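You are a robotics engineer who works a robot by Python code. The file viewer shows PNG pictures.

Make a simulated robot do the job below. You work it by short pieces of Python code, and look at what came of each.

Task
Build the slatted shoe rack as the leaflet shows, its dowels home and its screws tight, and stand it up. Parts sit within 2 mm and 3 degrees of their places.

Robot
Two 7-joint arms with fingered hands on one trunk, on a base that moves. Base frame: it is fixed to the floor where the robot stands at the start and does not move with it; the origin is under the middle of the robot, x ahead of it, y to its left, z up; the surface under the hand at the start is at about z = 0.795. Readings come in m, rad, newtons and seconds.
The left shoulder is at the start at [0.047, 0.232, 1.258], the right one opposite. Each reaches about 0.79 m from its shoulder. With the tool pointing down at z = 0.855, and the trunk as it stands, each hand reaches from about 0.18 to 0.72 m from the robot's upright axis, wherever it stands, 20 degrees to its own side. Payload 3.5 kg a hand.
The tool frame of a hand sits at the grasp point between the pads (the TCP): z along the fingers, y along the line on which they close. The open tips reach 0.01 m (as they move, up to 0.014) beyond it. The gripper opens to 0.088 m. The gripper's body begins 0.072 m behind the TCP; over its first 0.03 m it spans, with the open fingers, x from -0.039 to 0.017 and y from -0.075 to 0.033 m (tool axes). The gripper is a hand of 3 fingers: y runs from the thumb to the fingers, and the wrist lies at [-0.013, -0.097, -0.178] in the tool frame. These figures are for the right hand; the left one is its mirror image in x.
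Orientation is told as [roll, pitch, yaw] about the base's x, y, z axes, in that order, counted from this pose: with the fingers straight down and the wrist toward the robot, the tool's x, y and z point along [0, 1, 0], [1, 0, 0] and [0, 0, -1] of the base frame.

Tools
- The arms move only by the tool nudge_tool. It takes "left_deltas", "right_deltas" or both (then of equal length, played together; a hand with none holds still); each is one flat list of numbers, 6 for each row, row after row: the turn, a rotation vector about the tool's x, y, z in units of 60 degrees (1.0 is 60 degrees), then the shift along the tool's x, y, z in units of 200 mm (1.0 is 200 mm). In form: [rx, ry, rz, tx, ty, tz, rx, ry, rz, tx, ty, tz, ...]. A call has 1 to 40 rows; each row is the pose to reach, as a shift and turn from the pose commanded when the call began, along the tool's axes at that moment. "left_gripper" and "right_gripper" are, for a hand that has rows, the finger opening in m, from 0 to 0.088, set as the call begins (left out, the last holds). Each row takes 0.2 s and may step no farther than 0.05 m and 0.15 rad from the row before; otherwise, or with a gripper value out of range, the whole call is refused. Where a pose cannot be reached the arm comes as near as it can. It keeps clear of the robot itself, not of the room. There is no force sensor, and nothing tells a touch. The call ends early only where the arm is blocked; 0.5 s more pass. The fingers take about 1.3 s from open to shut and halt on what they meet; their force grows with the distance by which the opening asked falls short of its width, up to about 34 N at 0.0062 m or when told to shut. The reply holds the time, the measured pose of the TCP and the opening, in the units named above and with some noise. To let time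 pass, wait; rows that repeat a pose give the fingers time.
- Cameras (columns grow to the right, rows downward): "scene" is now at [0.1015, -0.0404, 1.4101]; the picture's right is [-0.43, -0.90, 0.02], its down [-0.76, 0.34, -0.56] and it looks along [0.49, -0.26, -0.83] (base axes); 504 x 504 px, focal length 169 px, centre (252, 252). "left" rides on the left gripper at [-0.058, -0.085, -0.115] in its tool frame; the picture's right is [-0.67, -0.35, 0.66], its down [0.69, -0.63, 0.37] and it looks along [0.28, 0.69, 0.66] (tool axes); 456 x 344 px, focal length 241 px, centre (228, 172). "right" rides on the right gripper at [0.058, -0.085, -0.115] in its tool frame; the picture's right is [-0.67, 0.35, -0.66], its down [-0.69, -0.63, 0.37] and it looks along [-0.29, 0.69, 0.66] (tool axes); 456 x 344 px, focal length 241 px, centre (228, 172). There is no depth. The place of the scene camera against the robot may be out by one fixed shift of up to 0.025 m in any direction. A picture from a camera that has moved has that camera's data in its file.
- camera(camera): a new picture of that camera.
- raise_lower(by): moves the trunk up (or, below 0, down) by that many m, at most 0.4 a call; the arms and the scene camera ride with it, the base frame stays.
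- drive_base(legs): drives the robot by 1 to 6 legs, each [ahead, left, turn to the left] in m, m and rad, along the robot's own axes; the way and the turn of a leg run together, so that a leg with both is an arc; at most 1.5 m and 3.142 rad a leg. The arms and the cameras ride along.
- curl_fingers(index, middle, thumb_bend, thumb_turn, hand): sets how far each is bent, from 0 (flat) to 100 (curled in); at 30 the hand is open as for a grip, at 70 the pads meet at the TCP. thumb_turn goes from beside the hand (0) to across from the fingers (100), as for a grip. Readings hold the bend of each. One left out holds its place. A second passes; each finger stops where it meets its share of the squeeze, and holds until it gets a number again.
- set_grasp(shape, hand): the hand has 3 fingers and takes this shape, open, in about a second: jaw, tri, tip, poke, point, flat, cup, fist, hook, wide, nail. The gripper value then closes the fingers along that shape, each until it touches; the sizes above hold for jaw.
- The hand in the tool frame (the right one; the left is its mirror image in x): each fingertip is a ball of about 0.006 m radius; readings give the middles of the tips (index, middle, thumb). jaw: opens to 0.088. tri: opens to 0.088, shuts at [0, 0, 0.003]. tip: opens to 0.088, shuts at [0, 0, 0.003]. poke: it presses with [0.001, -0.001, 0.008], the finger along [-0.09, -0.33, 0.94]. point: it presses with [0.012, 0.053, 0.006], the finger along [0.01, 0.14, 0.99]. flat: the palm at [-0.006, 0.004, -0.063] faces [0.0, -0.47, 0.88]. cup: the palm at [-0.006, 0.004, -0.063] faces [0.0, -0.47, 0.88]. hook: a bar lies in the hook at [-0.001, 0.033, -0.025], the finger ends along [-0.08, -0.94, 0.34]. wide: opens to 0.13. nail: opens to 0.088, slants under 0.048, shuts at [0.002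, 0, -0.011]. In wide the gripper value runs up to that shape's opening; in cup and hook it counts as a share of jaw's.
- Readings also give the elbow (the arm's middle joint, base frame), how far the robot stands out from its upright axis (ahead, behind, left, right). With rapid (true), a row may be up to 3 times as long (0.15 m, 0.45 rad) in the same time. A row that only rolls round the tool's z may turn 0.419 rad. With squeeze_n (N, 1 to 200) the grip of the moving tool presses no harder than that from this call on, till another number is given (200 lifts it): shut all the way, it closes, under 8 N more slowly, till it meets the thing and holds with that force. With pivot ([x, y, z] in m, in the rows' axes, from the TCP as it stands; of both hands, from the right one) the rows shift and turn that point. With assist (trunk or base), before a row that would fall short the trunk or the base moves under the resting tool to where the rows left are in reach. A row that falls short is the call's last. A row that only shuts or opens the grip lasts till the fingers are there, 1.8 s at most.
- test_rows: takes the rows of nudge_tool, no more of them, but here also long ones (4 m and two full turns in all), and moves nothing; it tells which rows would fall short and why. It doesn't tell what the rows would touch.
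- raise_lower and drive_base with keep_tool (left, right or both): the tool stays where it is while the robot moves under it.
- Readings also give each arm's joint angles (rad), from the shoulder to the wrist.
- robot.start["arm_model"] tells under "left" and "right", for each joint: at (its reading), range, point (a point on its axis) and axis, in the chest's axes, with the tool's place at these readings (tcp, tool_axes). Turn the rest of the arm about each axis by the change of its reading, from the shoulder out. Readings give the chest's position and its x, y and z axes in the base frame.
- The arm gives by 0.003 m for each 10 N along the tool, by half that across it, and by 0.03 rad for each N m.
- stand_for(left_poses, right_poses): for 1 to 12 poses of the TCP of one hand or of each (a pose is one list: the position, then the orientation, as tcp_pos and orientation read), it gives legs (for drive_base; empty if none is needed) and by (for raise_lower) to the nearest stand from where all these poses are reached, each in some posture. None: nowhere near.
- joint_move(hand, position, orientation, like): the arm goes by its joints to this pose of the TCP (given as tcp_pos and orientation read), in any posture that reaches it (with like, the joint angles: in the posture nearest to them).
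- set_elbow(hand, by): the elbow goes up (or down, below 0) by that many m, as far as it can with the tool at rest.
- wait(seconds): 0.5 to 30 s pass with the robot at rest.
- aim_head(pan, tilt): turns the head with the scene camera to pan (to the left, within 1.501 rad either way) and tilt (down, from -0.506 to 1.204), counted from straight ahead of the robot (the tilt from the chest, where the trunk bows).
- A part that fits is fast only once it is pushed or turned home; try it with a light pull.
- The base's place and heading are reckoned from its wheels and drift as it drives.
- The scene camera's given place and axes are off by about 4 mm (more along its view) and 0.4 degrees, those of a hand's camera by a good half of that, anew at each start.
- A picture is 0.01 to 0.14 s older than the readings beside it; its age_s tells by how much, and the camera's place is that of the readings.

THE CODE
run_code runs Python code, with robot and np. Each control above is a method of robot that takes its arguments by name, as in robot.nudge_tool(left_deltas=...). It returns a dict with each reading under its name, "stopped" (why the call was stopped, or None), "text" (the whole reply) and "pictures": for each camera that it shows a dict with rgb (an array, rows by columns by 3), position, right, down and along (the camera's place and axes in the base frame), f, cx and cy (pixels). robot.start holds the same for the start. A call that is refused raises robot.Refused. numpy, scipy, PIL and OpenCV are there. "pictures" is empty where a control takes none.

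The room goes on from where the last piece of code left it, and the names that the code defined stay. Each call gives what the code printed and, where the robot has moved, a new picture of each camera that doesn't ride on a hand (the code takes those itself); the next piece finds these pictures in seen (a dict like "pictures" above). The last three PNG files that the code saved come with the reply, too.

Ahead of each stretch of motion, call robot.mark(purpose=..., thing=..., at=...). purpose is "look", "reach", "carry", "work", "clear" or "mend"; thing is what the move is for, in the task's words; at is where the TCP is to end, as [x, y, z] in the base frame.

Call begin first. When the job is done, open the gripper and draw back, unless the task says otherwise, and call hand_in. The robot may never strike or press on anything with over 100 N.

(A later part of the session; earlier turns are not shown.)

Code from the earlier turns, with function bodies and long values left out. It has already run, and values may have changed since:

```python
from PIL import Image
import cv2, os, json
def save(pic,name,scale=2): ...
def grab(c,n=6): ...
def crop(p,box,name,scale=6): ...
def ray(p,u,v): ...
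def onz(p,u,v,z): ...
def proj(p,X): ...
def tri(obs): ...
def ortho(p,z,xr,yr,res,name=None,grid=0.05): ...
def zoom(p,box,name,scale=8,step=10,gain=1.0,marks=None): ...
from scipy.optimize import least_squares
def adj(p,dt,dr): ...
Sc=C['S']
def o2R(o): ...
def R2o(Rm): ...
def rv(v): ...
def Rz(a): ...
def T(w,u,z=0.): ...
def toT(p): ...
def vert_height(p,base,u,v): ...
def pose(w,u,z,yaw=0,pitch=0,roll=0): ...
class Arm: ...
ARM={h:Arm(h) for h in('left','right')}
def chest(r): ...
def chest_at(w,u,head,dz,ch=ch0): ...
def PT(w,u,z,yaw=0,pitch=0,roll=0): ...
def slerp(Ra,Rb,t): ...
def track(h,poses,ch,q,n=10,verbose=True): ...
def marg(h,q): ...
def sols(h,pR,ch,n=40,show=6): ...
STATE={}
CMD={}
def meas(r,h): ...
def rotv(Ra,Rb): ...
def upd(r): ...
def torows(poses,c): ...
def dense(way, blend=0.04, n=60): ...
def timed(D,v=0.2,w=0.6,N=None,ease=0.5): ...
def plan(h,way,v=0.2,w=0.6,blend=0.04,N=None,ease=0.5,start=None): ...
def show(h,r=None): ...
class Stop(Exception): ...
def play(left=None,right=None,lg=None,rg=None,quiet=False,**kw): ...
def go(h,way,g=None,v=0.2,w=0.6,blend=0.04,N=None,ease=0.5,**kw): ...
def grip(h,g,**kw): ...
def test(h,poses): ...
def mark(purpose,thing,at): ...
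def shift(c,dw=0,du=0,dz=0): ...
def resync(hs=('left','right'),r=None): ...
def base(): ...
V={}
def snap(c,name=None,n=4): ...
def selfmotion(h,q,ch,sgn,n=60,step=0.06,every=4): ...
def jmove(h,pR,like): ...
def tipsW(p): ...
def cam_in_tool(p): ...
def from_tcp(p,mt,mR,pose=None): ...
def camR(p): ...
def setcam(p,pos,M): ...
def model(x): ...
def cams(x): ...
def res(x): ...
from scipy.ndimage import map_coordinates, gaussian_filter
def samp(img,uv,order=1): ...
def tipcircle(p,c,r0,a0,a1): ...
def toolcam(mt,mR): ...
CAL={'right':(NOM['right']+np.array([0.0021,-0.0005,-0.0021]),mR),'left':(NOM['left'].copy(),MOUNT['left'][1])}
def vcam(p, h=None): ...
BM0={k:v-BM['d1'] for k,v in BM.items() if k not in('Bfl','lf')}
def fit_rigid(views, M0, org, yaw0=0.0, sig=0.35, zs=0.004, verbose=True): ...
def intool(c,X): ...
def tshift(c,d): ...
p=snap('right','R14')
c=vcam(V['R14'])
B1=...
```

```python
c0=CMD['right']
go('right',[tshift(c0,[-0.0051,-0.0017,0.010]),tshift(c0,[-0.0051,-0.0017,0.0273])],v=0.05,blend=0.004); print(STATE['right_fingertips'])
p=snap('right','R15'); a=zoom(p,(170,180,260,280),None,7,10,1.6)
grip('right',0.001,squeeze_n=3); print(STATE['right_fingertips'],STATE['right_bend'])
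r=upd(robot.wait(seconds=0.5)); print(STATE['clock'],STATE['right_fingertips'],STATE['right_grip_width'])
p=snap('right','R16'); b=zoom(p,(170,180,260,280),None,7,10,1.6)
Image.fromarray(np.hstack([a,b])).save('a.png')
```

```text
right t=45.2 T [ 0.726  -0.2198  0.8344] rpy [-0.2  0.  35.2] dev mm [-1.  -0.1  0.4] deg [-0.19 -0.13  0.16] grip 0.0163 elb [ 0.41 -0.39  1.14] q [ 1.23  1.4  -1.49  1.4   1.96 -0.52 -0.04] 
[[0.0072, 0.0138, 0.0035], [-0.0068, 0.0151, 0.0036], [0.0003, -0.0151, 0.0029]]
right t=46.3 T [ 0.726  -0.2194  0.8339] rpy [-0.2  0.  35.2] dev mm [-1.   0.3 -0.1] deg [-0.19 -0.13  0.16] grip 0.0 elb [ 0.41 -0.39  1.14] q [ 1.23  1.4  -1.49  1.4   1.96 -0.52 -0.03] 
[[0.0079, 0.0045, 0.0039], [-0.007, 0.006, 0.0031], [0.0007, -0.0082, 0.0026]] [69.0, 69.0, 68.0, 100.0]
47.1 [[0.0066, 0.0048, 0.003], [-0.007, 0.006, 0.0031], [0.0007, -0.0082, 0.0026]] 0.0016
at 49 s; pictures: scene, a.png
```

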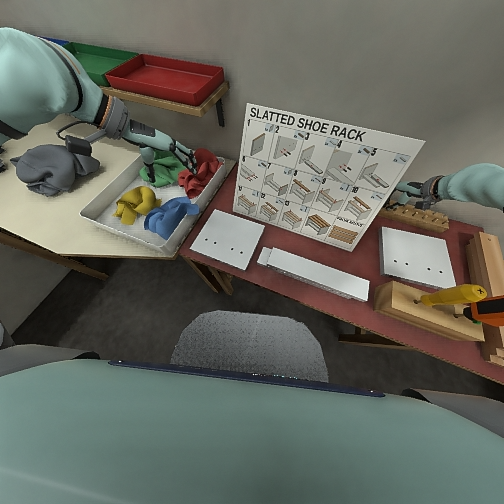

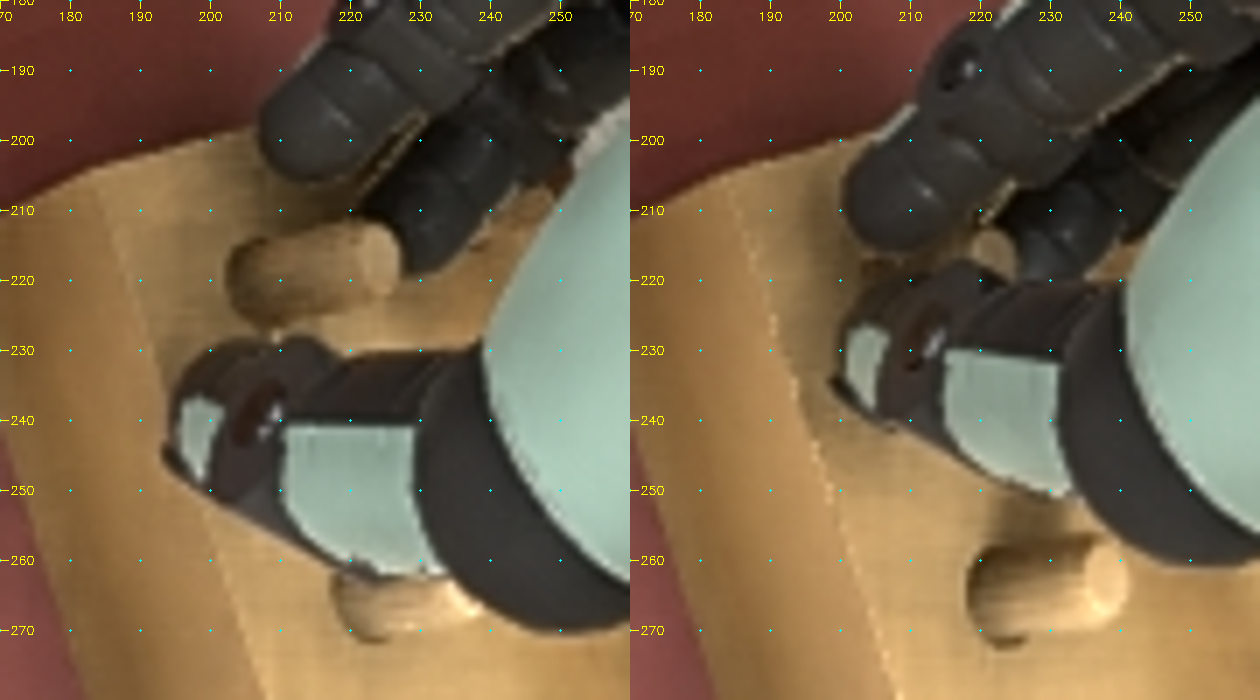

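```python
mark('carry','first dowel',T(0.386,0.298,0.83))
go('right',[shift(CMD['right'],dz=0.04)],v=0.04); print(STATE['right_fingertips'],STATE['right_bend'])
p=snap('right','R17'); zoom(p,(150,180,260,280),'a.png',10,10,1.6)
```

```text
right t=51.2 T [ 0.7251 -0.2203  0.8736] rpy [-0.2  0.  35.2] dev mm [-1.9 -0.6 -0.4] deg [-0.19 -0.13  0.16] grip 0.0017 elb [ 0.41 -0.4   1.16] q [ 1.29  1.46 -1.47  1.45  1.98 -0.62  0.02] 
[[0.0066, 0.0048, 0.003], [-0.0078, 0.0051, 0.0034], [0.001, -0.0082, 0.0021]] [70.0, 70.0, 68.0, 100.0]
at 51 s; pictures: scene, a.png
```

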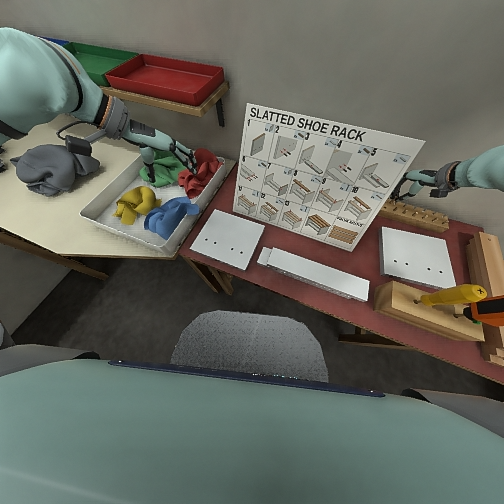

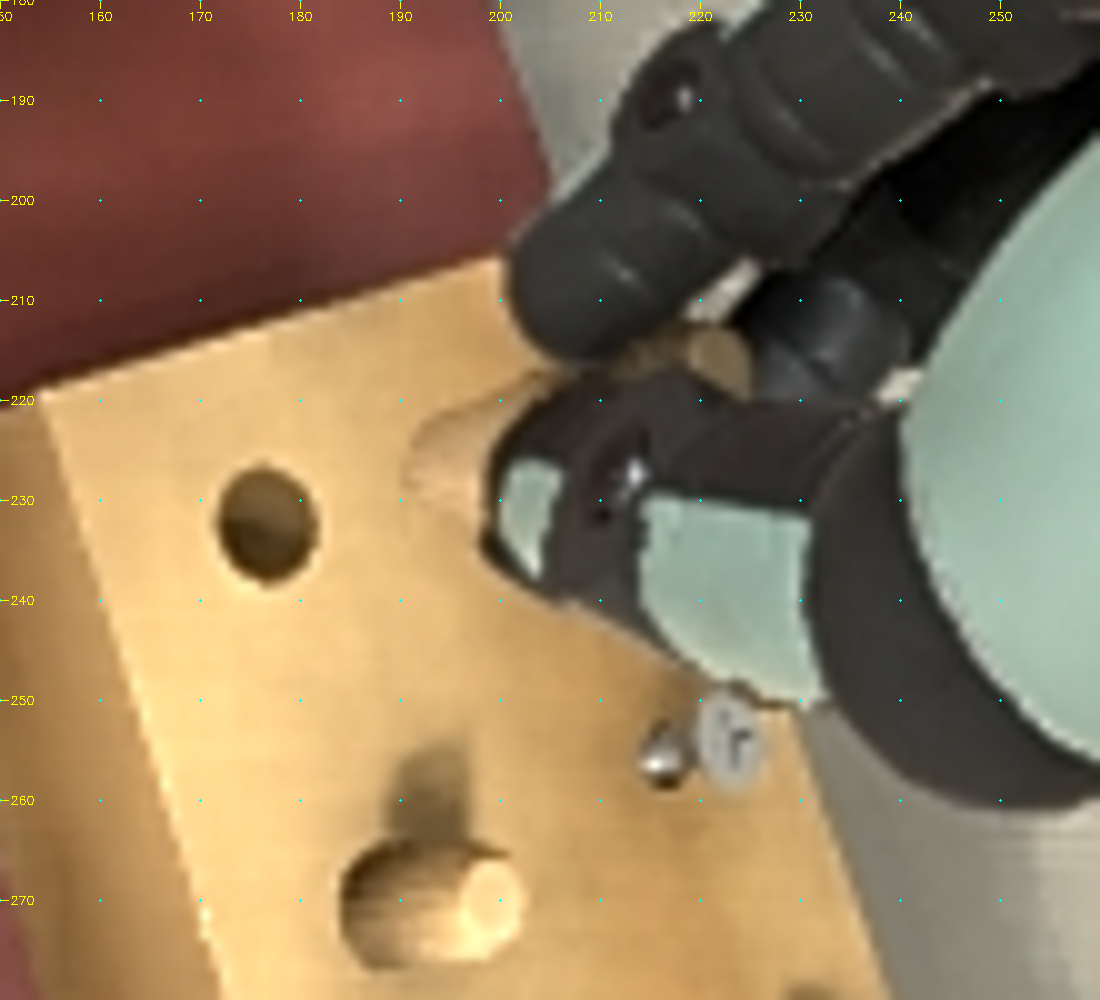

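```python
def segdist(a,b,c,d,n=12):
    t=np.linspace(0,1,n)[:,None]; P1=a+(b-a)*t; P2=c+(d-c)*t
    return np.linalg.norm(P1[:,None]-P2[None],axis=2).min()
OBS={'yellow':(T(0.409,-0.287,0.85),T(0.409,-0.287,0.975),0.016),'orange':(T(0.408,-0.373,0.85),T(0.408,-0.373,0.995),0.03)}
def leafd(X):
    w,u,z=toT(X); n=np.array([-0.866,0.5]); s=np.array([0.5,0.866]); a=np.array([w-0.528,z-0.795]); t=np.clip(a@s,0,0.305); d2=a-t*s
    du=max(0,-0.151-u,u-0.27); d=np.hypot(np.linalg.norm(d2),du)
    return -d if (du==0 and a@n<0 and z<1.06) else d
def handpts(h,p,Rm):
    sx=1 if h=='right' else -1
    P_=[([0,0,0],0.015),([0,0.03,-0.04],0.022),([0,-0.035,-0.045],0.022),([-0.008,0.0,-0.09],0.035),([-0.008,-0.05,-0.11],0.035),([0.058,-0.09,-0.12],0.025),([-0.013,-0.097,-0.178],0.048)]
    return [(p+Rm@(np.array(a)*[sx,1,1]),r_) for a,r_ in P_]
def bellyd(X,ch):
    l=ch[1].T@(X-ch[0]); # rough body in chest axes
    def box(c,hs,r_): q=np.abs(l-c)-hs; return np.linalg.norm(np.maximum(q,0))+min(q.max(),0)-r_
    return min(box(np.array([0.03,0,-0.33]),np.array([0.06,0.09,0.02]),0.075),box(np.array([0,0,-0.05]),np.array([0.04,0.08,0.12]),0.07))
def sim(h,poses,q=None,ch=None,null=0.0,every=3,obs=None):
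    A=ARM[h]; q=np.array(STATE[h+'_joint angles'] if q is None else q); ch=ch or chest(STATE); obs=OBS if obs is None else obs
    for i,(p,Rm) in enumerate(poses):
        q,e=A.ik(p,Rm,ch,q,null=null); _,_,P_,_=A.fk(q,ch)
        caps=[(P_[1],P_[3],0.06),(P_[3],P_[5],0.055)]+[(a,a,r_) for a,r_ in handpts(h,p,Rm)]
        dd={k:min(segdist(a,b,o[0],o[1])-r_-o[2] for a,b,r_ in caps) for k,o in obs.items()}
        dd['leaf']=min(leafd(a)-r_ for a,r_ in handpts(h,p,Rm)); dd['body']=min(bellyd(a,ch)-r_ for a,r_ in handpts(h,p,Rm))
        if i%every==0 or i==len(poses)-1: print(i,toT(p).round(3),'e%.3f'%e,q.round(2),'m%.2f'%marg(h,q),'elb',toT(P_[3]).round(2),{k:round(float(v),3) for k,v in dd.items()})
    return q
print('check'); sim('right',plan('right',[PT(0.7255,-0.208,0.862,35)],start=PT(0.671,-0.26,0.92,35)),q=[0.6,1.61,-0.56,1.68,1.9,-0.9,0.16],every=10)
way=[PT(0.60,-0.23,0.92,35),PT(0.51,-0.19,0.93,35),PT(0.48,-0.02,0.92,45),PT(0.40,0.2,0.89,60),PT(0.386,0.298,0.865,60)]
pl=plan('right',way,v=0.18,blend=0.06); q=sim('right',pl,every=2); test('right',pl)
```

```text
check
0 [ 0.675 -0.256  0.915] e0.000 [ 0.62  1.56 -0.58  1.65  1.87 -0.91  0.16] m0.86 elb [ 0.35 -0.45  1.13] {'yellow': 0.111, 'orange': 0.046, 'leaf': 0.079, 'body': 0.403}
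4 [ 0.726 -0.208  0.862] e0.000 [ 0.79  1.27 -0.68  1.42  1.69 -0.97  0.18] m1.10 elb [ 0.4  -0.4   1.07] {'yellow': 0.06, 'orange': -0.008, 'leaf': 0.038, 'body': 0.438}
0 [ 0.72  -0.22   0.876] e0.000 [ 1.29  1.47 -1.47  1.46  1.98 -0.61  0.03] m0.88 elb [ 0.41 -0.4   1.16] {'yellow': 0.113, 'orange': 0.067, 'leaf': 0.053, 'body': 0.435}
2 [ 0.668 -0.224  0.895] e0.000 [ 1.32  1.65 -1.52  1.74  1.82 -0.57  0.21] m0.78 elb [ 0.37 -0.42  1.19] {'yellow': 0.112, 'orange': 0.071, 'leaf': 0.051, 'body': 0.386}
4 [ 0.6   -0.223  0.917] e0.000 [ 1.33  1.84 -1.53  2.04  1.62 -0.56  0.45] m0.47 elb [ 0.32 -0.45  1.22] {'yellow': 0.079, 'orange': 0.068, 'leaf': 0.033, 'body': 0.322}
6 [ 0.535 -0.198  0.927] e0.000 [ 1.33  1.96 -1.52  2.33  1.35 -0.61  0.79] m0.18 elb [ 0.29 -0.46  1.23] {'yellow': 0.071, 'orange': 0.069, 'leaf': 0.044, 'body': 0.251}
8 [ 0.501 -0.137  0.927] e0.000 [ 1.36  1.84 -1.48  2.48  1.16 -0.8   1.15] m0.03 elb [ 0.32 -0.45  1.22] {'yellow': 0.081, 'orange': 0.086, 'leaf': 0.067, 'body': 0.198}
10 [ 0.488 -0.067  0.923] e0.002 [ 1.4   1.58 -1.45  2.49  1.13 -1.01  1.38] m0.02 elb [ 0.39 -0.41  1.19] {'yellow': 0.095, 'orange': 0.09, 'leaf': 0.077, 'body': 0.172}
12 [0.471 0.003 0.917] e0.000 [ 1.45  1.31 -1.44  2.46  1.14 -1.19  1.55] m0.05 elb [ 0.44 -0.35  1.17] {'yellow': 0.1, 'orange': 0.085, 'leaf': 0.09, 'body': 0.156}
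14 [0.447 0.07  0.908] e0.000 [ 1.5   1.04 -1.45  2.38  1.14 -1.32  1.66] m0.14 elb [ 0.48 -0.28  1.15] {'yellow': 0.098, 'orange': 0.097, 'leaf': 0.108, 'body': 0.149}
16 [0.423 0.136 0.899] e0.000 [ 1.54  0.78 -1.46  2.24  1.15 -1.37  1.7 ] m0.27 elb [ 0.49 -0.21  1.13] {'yellow': 0.105, 'orange': 0.131, 'leaf': 0.126, 'body': 0.148}
18 [0.402 0.204 0.888] e0.000 [ 1.57  0.55 -1.47  2.06  1.16 -1.37  1.67] m0.46 elb [ 0.49 -0.14  1.12] {'yellow': 0.126, 'orange': 0.166, 'leaf': 0.14, 'body': 0.15}
20 [0.39  0.271 0.872] e0.000 [ 1.59  0.33 -1.47  1.8   1.16 -1.34  1.63] m0.71 elb [ 0.47 -0.08  1.1 ] {'yellow': 0.151, 'orange': 0.196, 'leaf': 0.143, 'body': 0.164}
22 [0.386 0.298 0.865] e0.000 [ 1.6   0.24 -1.47  1.68  1.15 -1.32  1.59] m0.64 elb [ 0.46 -0.05  1.1 ] {'yellow': 0.161, 'orange': 0.206, 'leaf': 0.146, 'body': 0.176}
every row is in reach
right fingertips at the last pose, as now bent (base frame): [[0.455, 0.181, 0.86], [0.465, 0.17, 0.86], [0.449, 0.168, 0.861]]
at 51 s; pictures: scene
```

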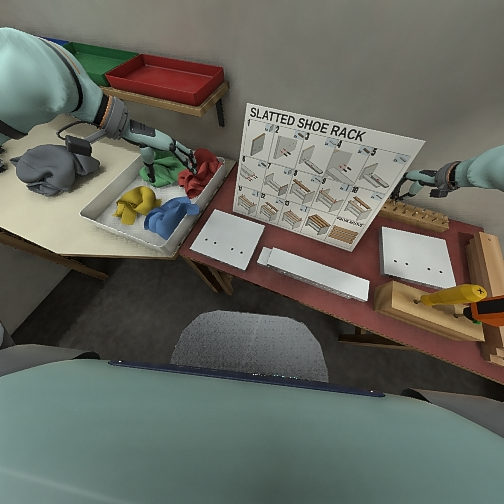

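```python
print('flap',toT(tri([(V['L1'],345,246),(V['L0'],225,314),(Sc,129.5,265.5)])[0]).round(3),tri([(V['L1'],345,246),(V['L0'],225,314),(Sc,129.5,265.5)])[1])
way=[PT(0.60,-0.235,0.905,35),PT(0.52,-0.19,0.91,35),PT(0.495,-0.03,0.90,45),PT(0.40,0.2,0.88,60),PT(0.386,0.298,0.853,60)]
pl=plan('right',way,v=0.17,blend=0.06)
pll=plan('left',[PT(0.39,0.47,0.98,-75)],v=0.1)
play(left=pll,right=pl); print(STATE['right_fingertips'])
p=snap('right','R18'); zoom(p,(0,100,300,344),'a.png',4,20,1.2); zoom(p,(150,180,260,280),'b.png',10,10,1.3)
p=snap('left','L2'); zoom(p,(156,0,456,344),'c.png',3,20,1.3)
```

```text
flap [0.444 0.341 0.867] [[1.57, -0.48], [-1.32, -1.67], [0.24, 0.39]]
left t=57.1 T [0.3876 0.4692 0.9784] rpy [  0.3  -0.2 -75.1] dev mm [-2.4 -0.8 -1.6] deg [-0.08 -0.38 -0.07] grip 0.0879 elb [0.08 0.56 1.14] q [ 0.94  1.47 -0.65  1.65  2.7  -1.7  -0.72] 
right t=57.1 T [0.3865 0.2977 0.8509] rpy [ 0.1 -0.1 60.1] dev mm [ 0.5 -0.3 -2.1] deg [0.08 0.02 0.14] grip 0.0017 elb [ 0.46 -0.05  1.09] q [ 1.6   0.23 -1.5   1.68  1.13 -1.29  1.61] 
[[0.0066, 0.0048, 0.003], [-0.0078, 0.0051, 0.0034], [0.0007, -0.0075, 0.0019]]
at 57 s; pictures: scene, a.png, b.png, c.png
```

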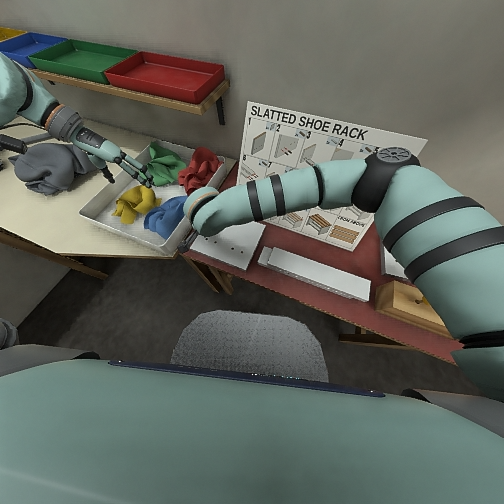

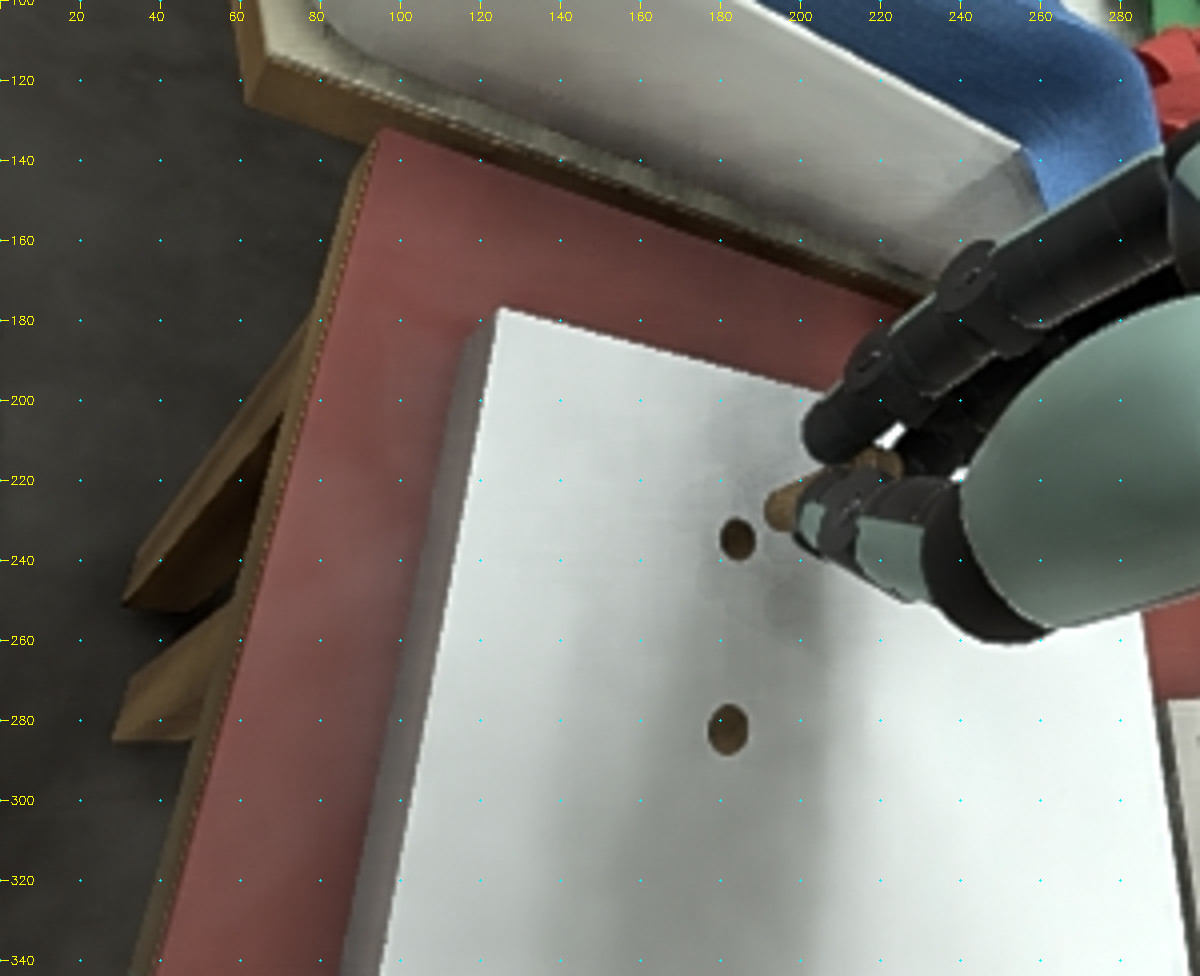

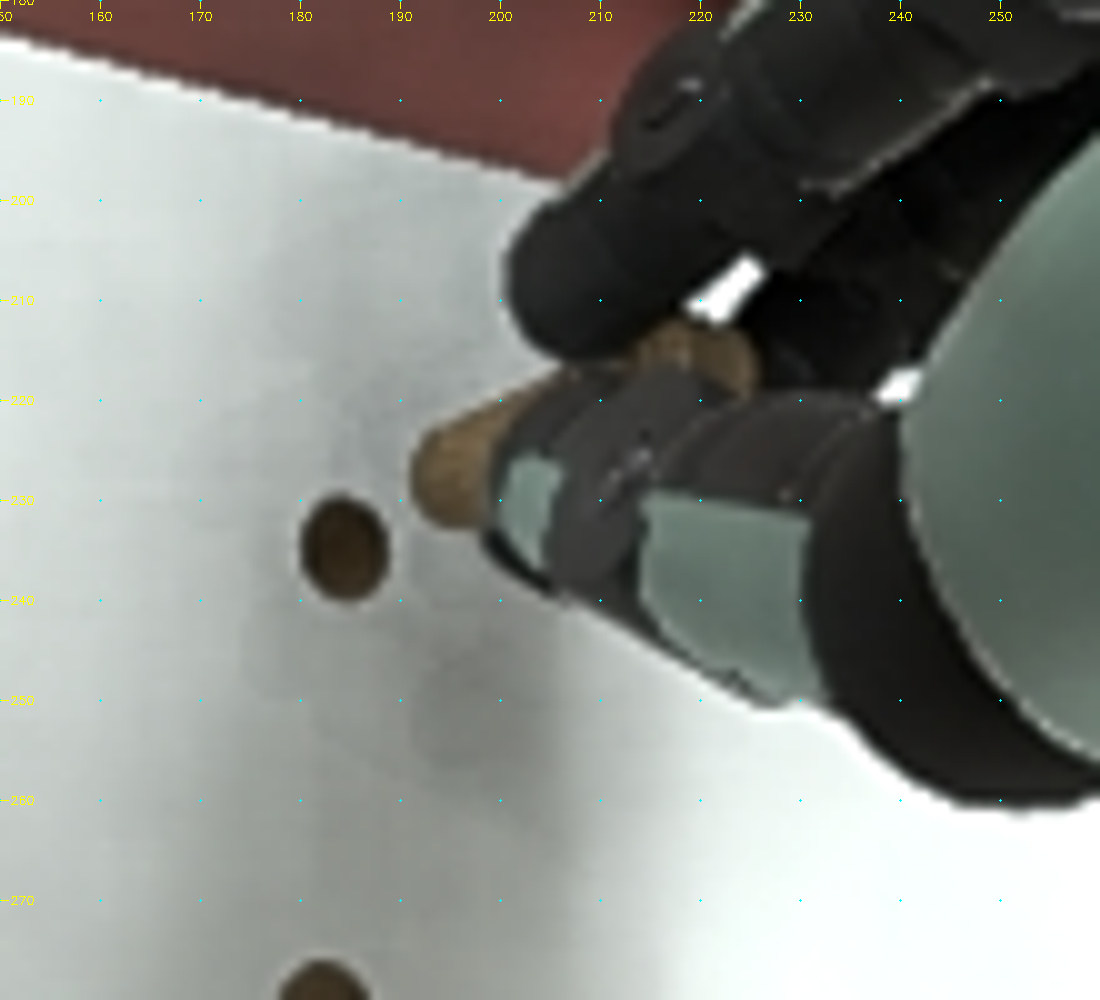

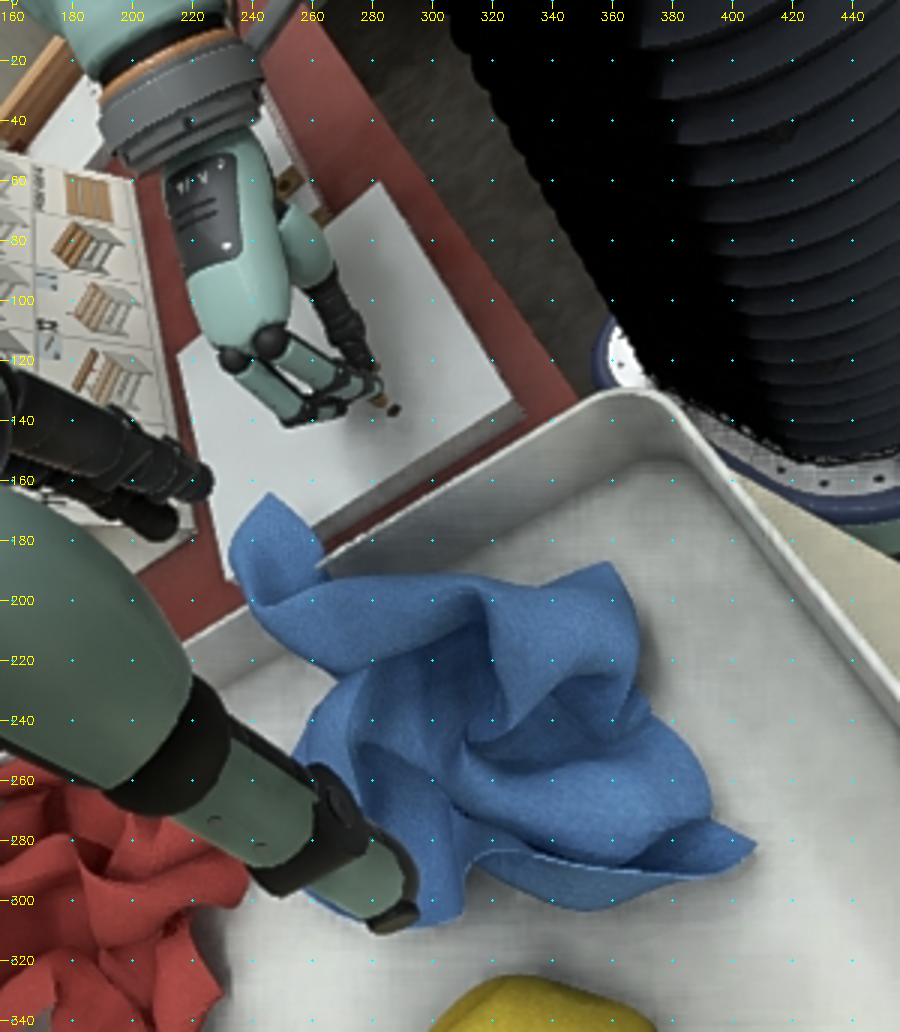

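```python
LIB2=r'''
def blob(p,uv,r=7,dark=True):
    g=p['rgb'].mean(2); uv=np.array(uv,float)
    for it in range(3):
        u0,v0=int(uv[0]),int(uv[1]); R_=int(np.ceil(r))+1
        ys,xs=np.mgrid[max(0,v0-R_):min(g.shape[0],v0+R_+1),max(0,u0-R_):min(g.shape[1],u0+R_+1)]
        a=g[ys,xs]*(1 if dark else -1); d=np.hypot(xs+.5-uv[0],ys+.5-uv[1]); m=d<=r
        bg=np.median(a[(d>r-1.2)&m]); fg=np.percentile(a[m],8); lo=fg+0.3*(bg-fg); hi=fg+0.8*(bg-fg)
        w=np.clip((hi-a)/(hi-lo),0,1)*m
        uv=np.array([(w*(xs+.5)).sum(),(w*(ys+.5)).sum()])/w.sum()
    return uv,np.sqrt(w.sum()/np.pi)
def edgepts(p,a,b,n=15,sr=3.0,sign=0,minc=6,chan=None):
    a=np.array(a,float);b=np.array(b,float); g=p['rgb'].mean(2) if chan is None else p['rgb']@np.array(chan,float)
    t=(b-a)/np.linalg.norm(b-a); nn=np.array([-t[1],t[0]]); out=[]; rs=np.arange(-sr-1,sr+1.01,0.1)
    for s in np.linspace(0,1,n):
        c=a+(b-a)*s
        if not(3<c[0]<g.shape[1]-3 and 3<c[1]<g.shape[0]-3): continue
        v=np.mean([samp(g,c+k*t+rs[:,None]*nn) for k in(-1,-.5,0,.5,1)],0); d=np.gradient(gaussian_filter(v,5))*10
        d=np.abs(d) if sign==0 else d*sign
        i=10+np.argmax(d[10:-10])
        if d[i]>minc and 10<i<len(d)-11: out.append(c+rs[i]*nn)
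    return np.array(out).reshape(-1,2)
def linedist(c,A,B,uv):
    a,b=proj(c,A),proj(c,B); t=(b-a)/np.linalg.norm(b-a); return (uv-a)@np.array([-t[1],t[0]])
def circ3(C0,axis,r,n=48):
    axis=np.asarray(axis,float)/np.linalg.norm(axis); e=np.cross(axis,[0.3,0.5,0.81]); e/=np.linalg.norm(e); f=np.cross(axis,e); a=np.linspace(0,2*np.pi,n,endpoint=False)[:,None]
    return C0+r*(np.cos(a)*e+np.sin(a)*f)
def overlay(p,box,name,scale,polys,gain=1.3,step=10,col=(255,0,255)):
    im=zoom(p,box,None,scale,step,gain)
    for q in polys:
        q=((np.asarray(q).reshape(-1,2)-box[:2])*scale)
        if len(q)==1: cv2.drawMarker(im,tuple(int(round(a)) for a in q[0]),col,cv2.MARKER_CROSS,9,1)
        else: cv2.polylines(im,[np.round(q*8).astype(np.int32)],True,col,1,cv2.LINE_AA,3)
    if name: Image.fromarray(im).save(name)
    return im
def dowel_outline(c,top,tip,r=0.004,ch=0.001):
    ax=(tip-top)/np.linalg.norm(tip-top)
    P_=np.vstack([circ3(top,ax,r-ch),circ3(top+ax*ch,ax,r),circ3(tip-ax*ch,ax,r),circ3(tip,ax,r-ch)])
    return cv2.convexHull(proj(c,P_).astype(np.float32)).reshape(-1,2)
'''
open('lib2.py','w').write(LIB2); exec(LIB2)
V['L1']['cam']='left'; V['L0']['cam']='left'
cL=vcam(V['L1']); cR=vcam(V['R18']); cL2=vcam(V['L2'])
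hL=[blob(V['L1'],np.array(a)/3,5.5)[0] for a in[(1220,658),(1213,591),(1201,475),(1195,418)]]
hR=[blob(V['R18'],a,8)[0] for a in[(184.5,234.8),(182,282.3)]]; print(hL,hR)
print([toT(onz(cL,*a,0.811)).round(4) for a in hL]); print([toT(onz(cR,*a,0.811)).round(4) for a in hR])
# edges in order: near(bottom), left, far(top), right
EL={'far':edgepts(V['L1'],(320.5,141),(318.7,236)),'left':edgepts(V['L1'],(372,242.5),(452,247.5)),'right':edgepts(V['L1'],(325,137),(433,113.3)),'near':edgepts(V['L1'],(437.6,117),(453,200))}
ER={'near':edgepts(V['R18'],(123.8,182),(95.5,340)),'left':edgepts(V['R18'],(129,178),(200,197)),'far':edgepts(V['R18'],(285.3,258),(290.3,338))}
for nm,c,E in(('L',cL,EL),('R',cR,ER)):
    for k,e in E.items():
        X=np.array([toT(onz(c,*a,0.811)) for a in e]); j=0 if k in('near','far') else 1
        print(nm,k,len(e),X[:,j].mean().round(4),X[:,j].std().round(4),np.degrees(np.polyfit(X[:,1-j],X[:,j],1)[0]).round(2))
```

```text
[array([406.71522794, 219.57511844]), array([404.45889055, 196.99246172]), array([400.31957188, 158.42288288]), array([398.334816  , 139.65883986])] [array([184.51471076, 234.95252094]), array([182.10340248, 282.47111311])]
[array([0.3857, 0.2921, 0.811 ]), array([0.3859, 0.2598, 0.811 ]), array([0.3866, 0.199 , 0.811 ]), array([0.3869, 0.1666, 0.811 ])]
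[array([0.3873, 0.2955, 0.811 ]), array([0.3873, 0.2633, 0.811 ])]
L far 15 0.5091 0.0007 -0.68
L left 15 0.3257 0.0003 0.52
L right 15 0.1329 0.0004 0.37
L near 14 0.3368 0.0003 -0.48
R near 15 0.3379 0.0002 -0.32
R left 15 0.329 0.0001 0.13
R far 6 0.5092 0.0002 -0.08
at 57 s; pictures: none, as the robot has not moved
```

```python
TC=toolcam(*CAL['right'])
def radial(p,c,r0,angs,sr=2.5,chan=(0,0,1.),sign=1):
    g=p['rgb']@np.array(chan); out=[]
    for a in np.radians(angs):
        d=np.array([np.cos(a),np.sin(a)]); rs=np.arange(max(0.5,r0-sr),r0+sr,0.1); v=samp(g,np.array(c)+rs[:,None]*d,1)
        dv=np.gradient(gaussian_filter(v,4))*sign; i=np.argmax(dv); out.append(np.array(c)+rs[i]*d)
    return np.array(out)
def polydist(poly,pts_):
    poly=poly.astype(np.float64); a=poly; b=np.roll(poly,-1,0); e=b-a; n=np.stack([e[:,1],-e[:,0]],1); n/=np.linalg.norm(n,axis=1)[:,None]+1e-12
    if ((a.mean(0)-a)*n).sum(1).mean()>0: n=-n
    return ((pts_[:,None]-a[None])*n[None]).sum(2).max(1)
def hull64(P2): return P2[cv2.convexHull(P2.astype(np.float32),returnPoints=False).ravel()]
def dowel_outline(c,top,tip,r=0.004,ch=0.001):
    ax=(tip-top)/np.linalg.norm(tip-top)
    return hull64(proj(c,np.vstack([circ3(top,ax,r-ch),circ3(top+ax*ch,ax,r),circ3(tip-ax*ch,ax,r),circ3(tip,ax,r-ch)])))
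def dpose(x,Ld=0.030):
    ax=np.array([x[2],x[3],1.]); ax/=np.linalg.norm(ax); g=np.array([x[0],x[1],0.003]); top=g+ax*(x[4]-0.003); return top,top+ax*Ld
p=V['R18']
E=np.vstack([radial(p,(196,227.3),5.2,np.linspace(85,270,16)),edgepts(p,(198,221.3),(203.5,218.3),5,2,chan=(0,0,1))])
topc=np.array([222.6,216.6])
def f(x):
    top,tip=dpose(x); return np.r_[polydist(dowel_outline(TC,top,tip),E)/0.3,(proj(TC,top)-topc)/0.7,(x[0]-0.0)/0.0007,(x[1]+0.0003)/0.0007,x[2]/0.06,x[3]/0.06]
s=least_squares(f,[0,0,0,0,-0.003],diff_step=None,x_scale=[1e-3,1e-3,.03,.03,1e-3]); top,tip=dpose(s.x); print(s.x.round(4),top.round(4),tip.round(4),s.fun.round(1))
h1=onz(cR,*hR[0],0.8122); print('hole in tool',intool(cR,h1).round(4))
a=overlay(p,(170,200,240,250),None,14,[dowel_outline(TC,top,tip),proj(TC,circ3(top,tip-top,0.003)),proj(cR,circ3(h1,[0,0,1],0.004))]+list(E))
Image.fromarray(a).save('a.png')
Rt=cR['tool'][1]; tipW=cR['tool'][0]+Rt@tip; topW=cR['tool'][0]+Rt@top
hh=blob(V['L2'],(287.3,136.5),3.6)[0]; dl=proj(cL2,h1)-hh; print(dl)
overlay(V['L2'],(265,115,305,150),'b.png',24,[dowel_outline(cL2,topW,tipW)-dl,proj(cL2,circ3(h1,[0,0,1],0.004))-dl],gain=1.6);
```

```text
[ 0.      0.0001 -0.0102 -0.0198 -0.0049] [ 0.0001  0.0002 -0.0049] [-0.0002 -0.0004  0.0251] [-2.1 -1.6 -0.1 -0.2  0.7  0.7  0.9  0.5  0.1  0.3 -1.  -0.3 -0.2 -0.9
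 -0.2 -1.1 -0.2 -0.1 -0.   0.1 -0.1 -0.5  0.7  0.   0.5 -0.2 -0.3]
hole in tool [-0.0012 -0.0023  0.0387]
[-0.2864731   3.20652825]
at 57 s; pictures: a.png, b.png
```

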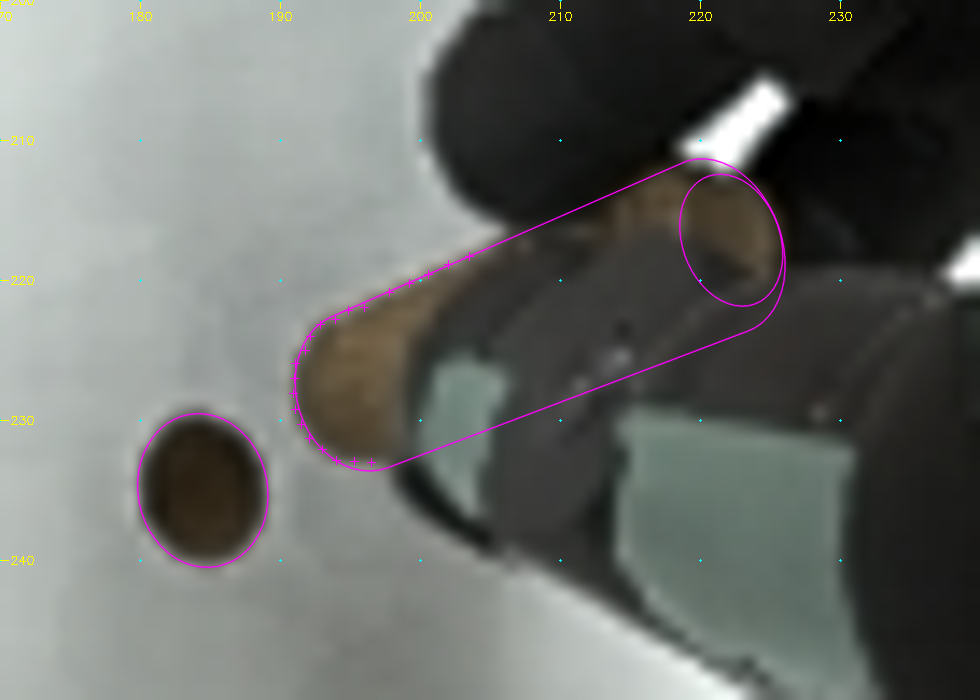

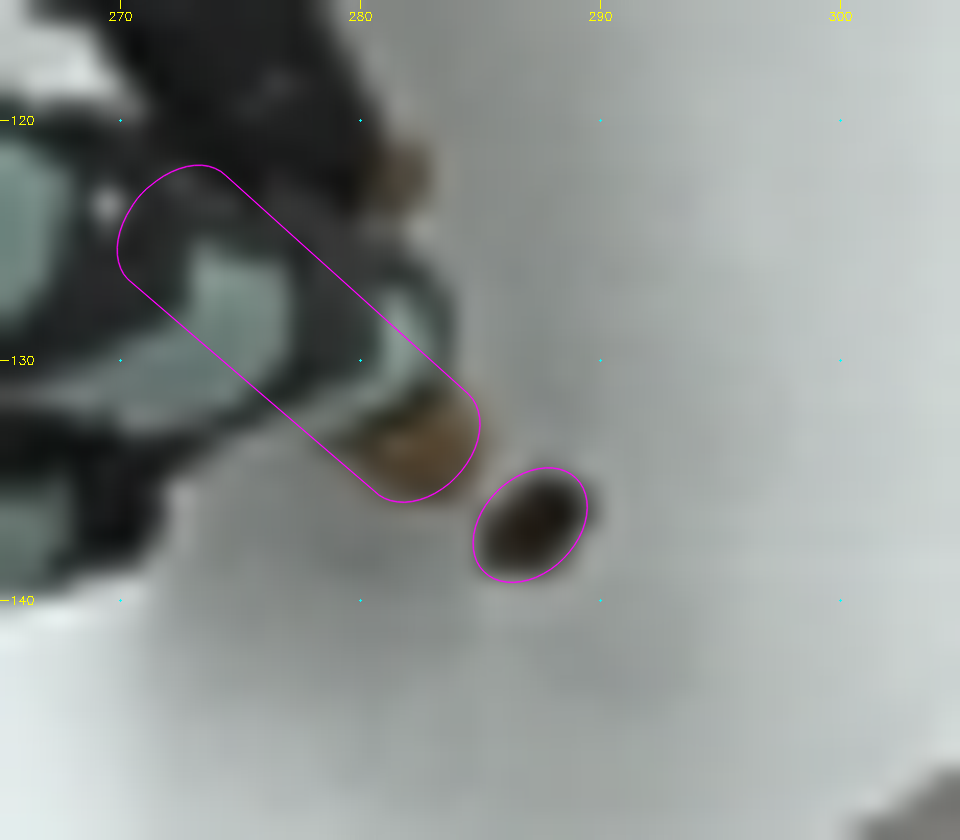

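```python
go('right',[tshift(CMD['right'],[-0.0010,-0.0019,0.0124])],v=0.03)
p=snap('right','R19'); c=vcam(p); h2=onz(c,*blob(p,(193,279),8)[0],0.8122); print('h2',toT(h2).round(4)); h1n=h2+T(0,0.032,0); print(intool(c,h1n).round(4))
overlay(p,(170,200,240,290),'a.png',10,[dowel_outline(TC,top,tip),proj(c,circ3(h1n,[0,0,1],0.004)),proj(c,circ3(h2,[0,0,1],0.004))]);
```

```text
right t=58.4 T [0.3857 0.2959 0.8397] rpy [ 0.1 -0.1 60.1] dev mm [-0.2  0.1 -0.9] deg [0.08 0.02 0.14] grip 0.0017 elb [ 0.46 -0.05  1.08] q [ 1.58  0.23 -1.52  1.68  1.09 -1.28  1.61] 
h2 [0.3865 0.2638 0.8122]
[-0.0007  0.0002  0.0275]
at 58 s; pictures: scene, a.png
```

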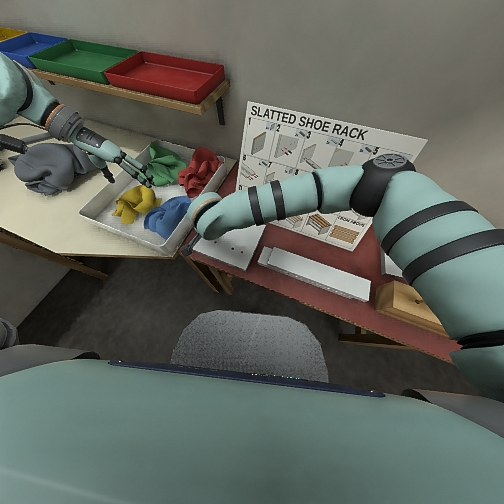

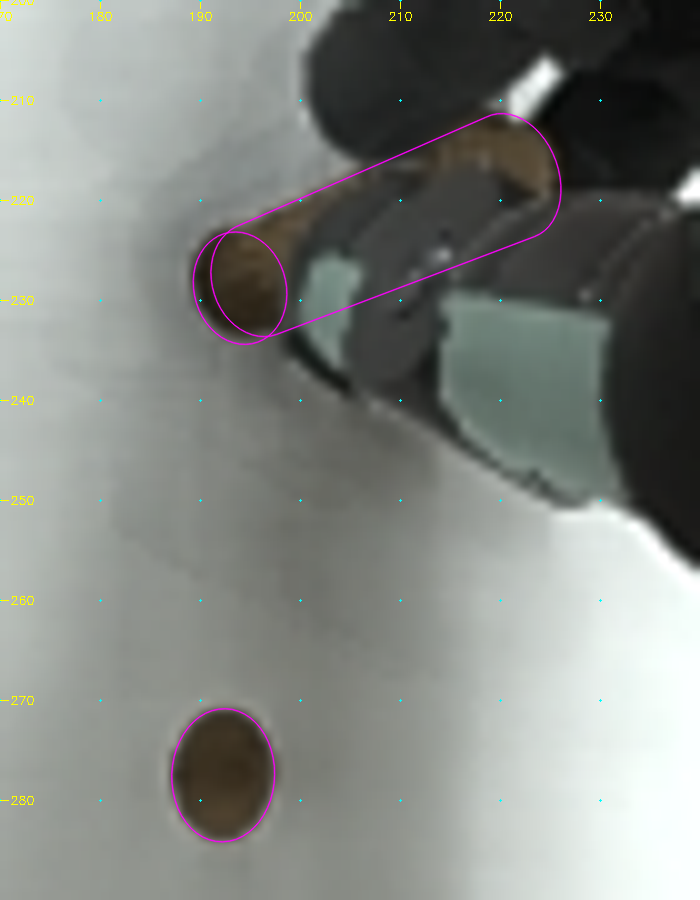

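```python
mark('work','first dowel',tshift(CMD['right'],[0,0,0.014])[0])
c0=CMD['right']
go('right',[tshift(c0,[-0.0003,0.0003,0.001]),tshift(c0,[-0.0003,0.0003,0.009])],v=0.012,blend=0.001); print(STATE['right_fingertips'])
p=snap('right','R20'); c=vcam(p); h2=onz(c,*blob(p,(198,276),8)[0],0.8122); print('h2',toT(h2).round(4)); h1n=h2+T(0,0.032,0); print(intool(c,h1n).round(4))
overlay(p,(170,200,240,290),'a.png',10,[dowel_outline(TC,top,tip),proj(c,circ3(h1n,[0,0,1],0.004)),proj(c,circ3(h2,[0,0,1],0.004))],gain=1.7);
```

```text
right t=59.9 T [0.387  0.2955 0.8316] rpy [-0.1 -0.1 60.1] dev mm [ 0.7 -0.5  0. ] deg [ 0.07 -0.11  0.14] grip 0.0018 elb [ 0.46 -0.05  1.08] q [ 1.56  0.22 -1.52  1.66  1.07 -1.26  1.61] 
[[0.0066, 0.0048, 0.003], [-0.0077, 0.0047, 0.0035], [0.0007, -0.0075, 0.0019]]
h2 [0.3884 0.2647 0.8122]
[-0.0005  0.0017  0.0194]
at 60 s; pictures: scene, a.png
```

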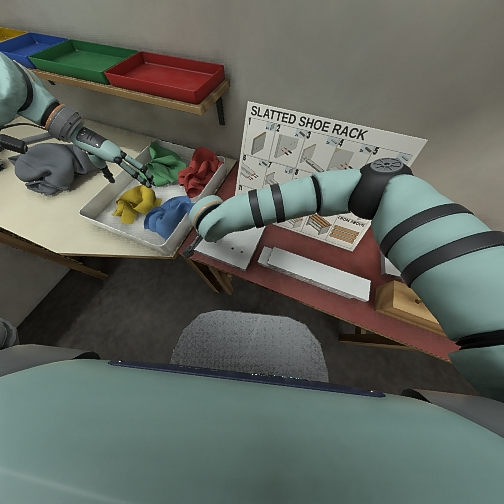

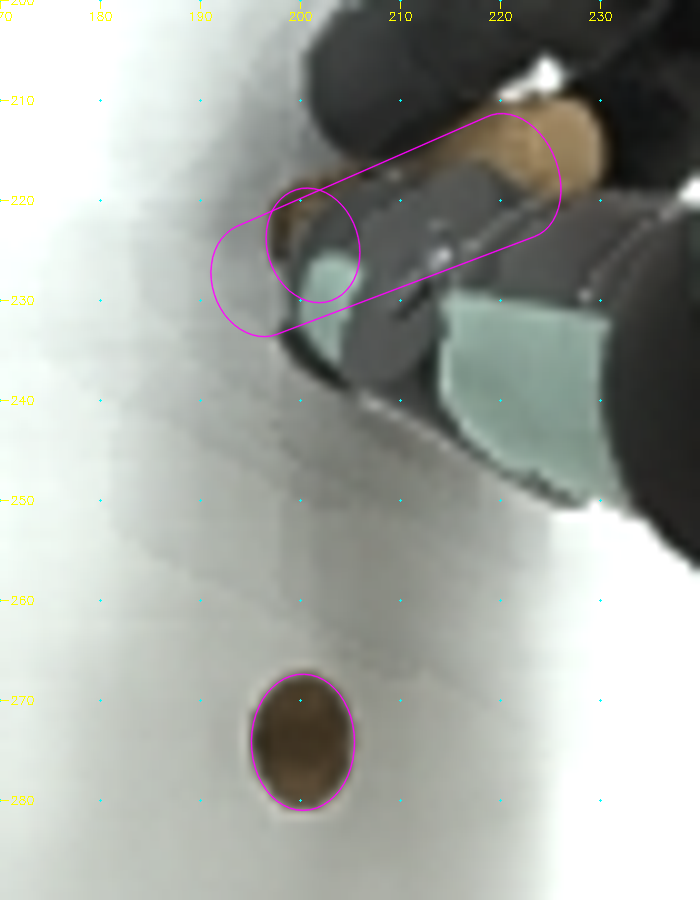

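```python
p=snap('left','L3',8); c=vcam(p)
h1=onz(cR,*hR[0],0.8122)
overlay(p,(265,115,305,150),'b.png',24,[proj(c,circ3(h1,[0,0,1],0.004))-dl],gain=1.8)
p=snap('right','R20b',8); zoom(p,(185,200,240,245),'a.png',18,10,2.2); print(cam_in_tool(p)[0],[toT(V[n]['position']).round(4) for n in('R18','R19','R20')])
```

```text
[ 0.06069472 -0.08819977 -0.11253738] [array([0.2908, 0.2521, 0.9641]), array([0.2894, 0.2518, 0.9524]), array([0.2903, 0.249 , 0.9439])]
at 60 s; pictures: b.png, a.png
```

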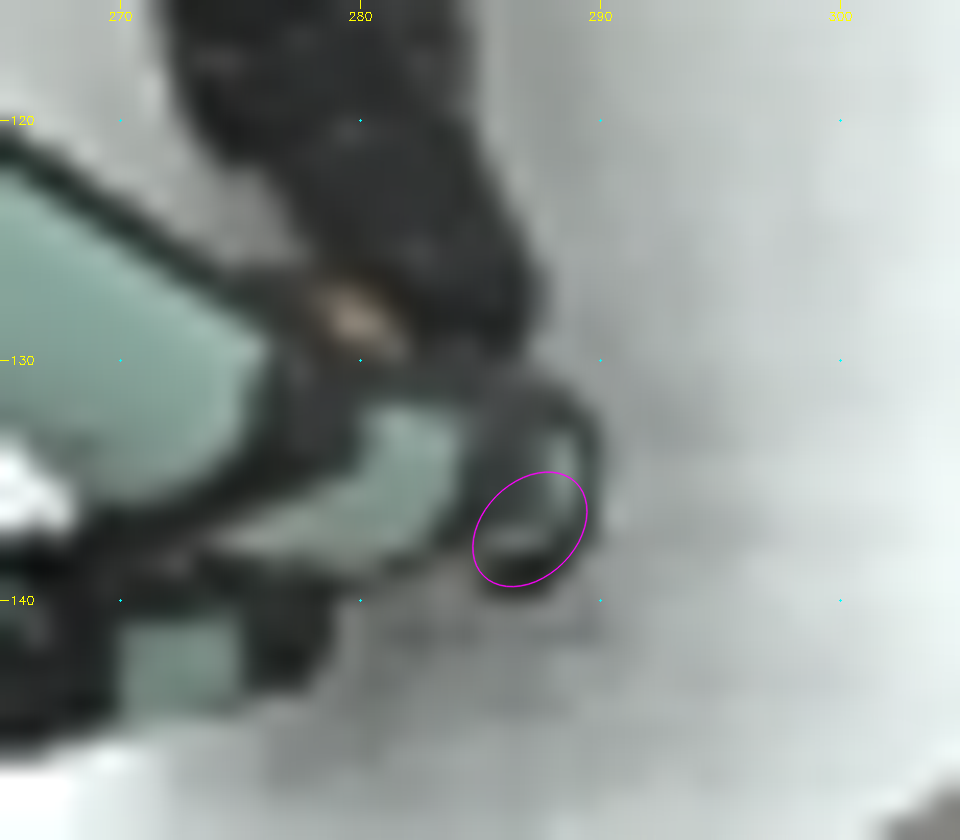

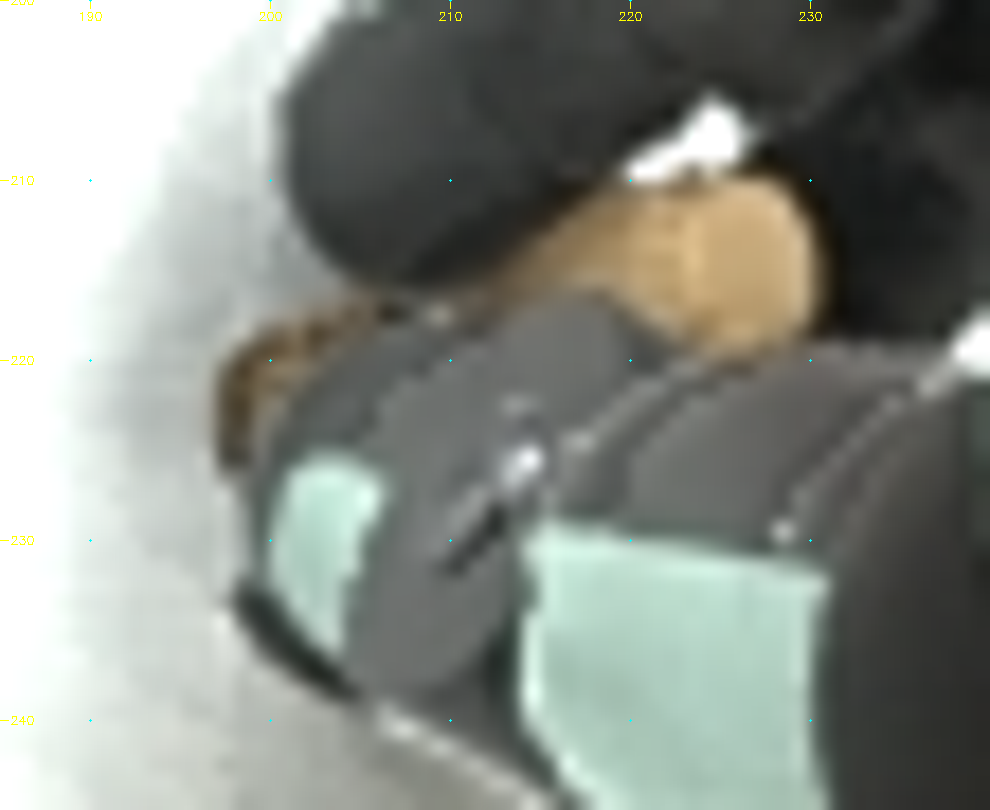

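```python
c0=CMD['right']
go('right',[tshift(c0,[-0.0002,0.0008,0.003])],v=0.012)
p=snap('right','R21'); a=zoom(p,(180,195,250,290),None,8,10,1.9)
grip('right',0.012)
p=snap('right','R22'); b=zoom(p,(180,195,250,290),None,8,10,1.9)
go('right',[tshift(CMD['right'],[0,0,-0.027])],v=0.05)
p=snap('right','R23'); d=zoom(p,(170,195,240,290),None,8,10,1.9)
Image.fromarray(np.hstack([a,b,d])).save('a.png')
p=snap('left','L4',8); zoom(p,(260,110,305,150),'b.png',20,10,1.8)
```

```text
right t=60.7 T [0.3872 0.296  0.8276] rpy [-0.1 -0.1 60.2] dev mm [ 0.3 -0.5 -1. ] deg [ 0.04 -0.16  0.2 ] grip 0.0019 elb [ 0.46 -0.05  1.08] q [ 1.56  0.22 -1.53  1.66  1.06 -1.26  1.61] 
right t=61.7 T [0.3861 0.2969 0.8264] rpy [-0.1 -0.1 60.1] dev mm [-0.8  0.4 -2.2] deg [ 0.04 -0.16  0.09] grip 0.0105 elb [ 0.46 -0.05  1.07] q [ 1.55  0.22 -1.53  1.65  1.06 -1.26  1.61] 
right t=63.0 T [0.3869 0.2959 0.8523] rpy [-0.1 -0.1 60.1] dev mm [-0.  -0.6 -3.3] deg [ 0.04 -0.16  0.09] grip 0.0106 elb [ 0.46 -0.06  1.09] q [ 1.6   0.24 -1.49  1.69  1.13 -1.3   1.61]
at 63 s; pictures: scene, a.png, b.png
```

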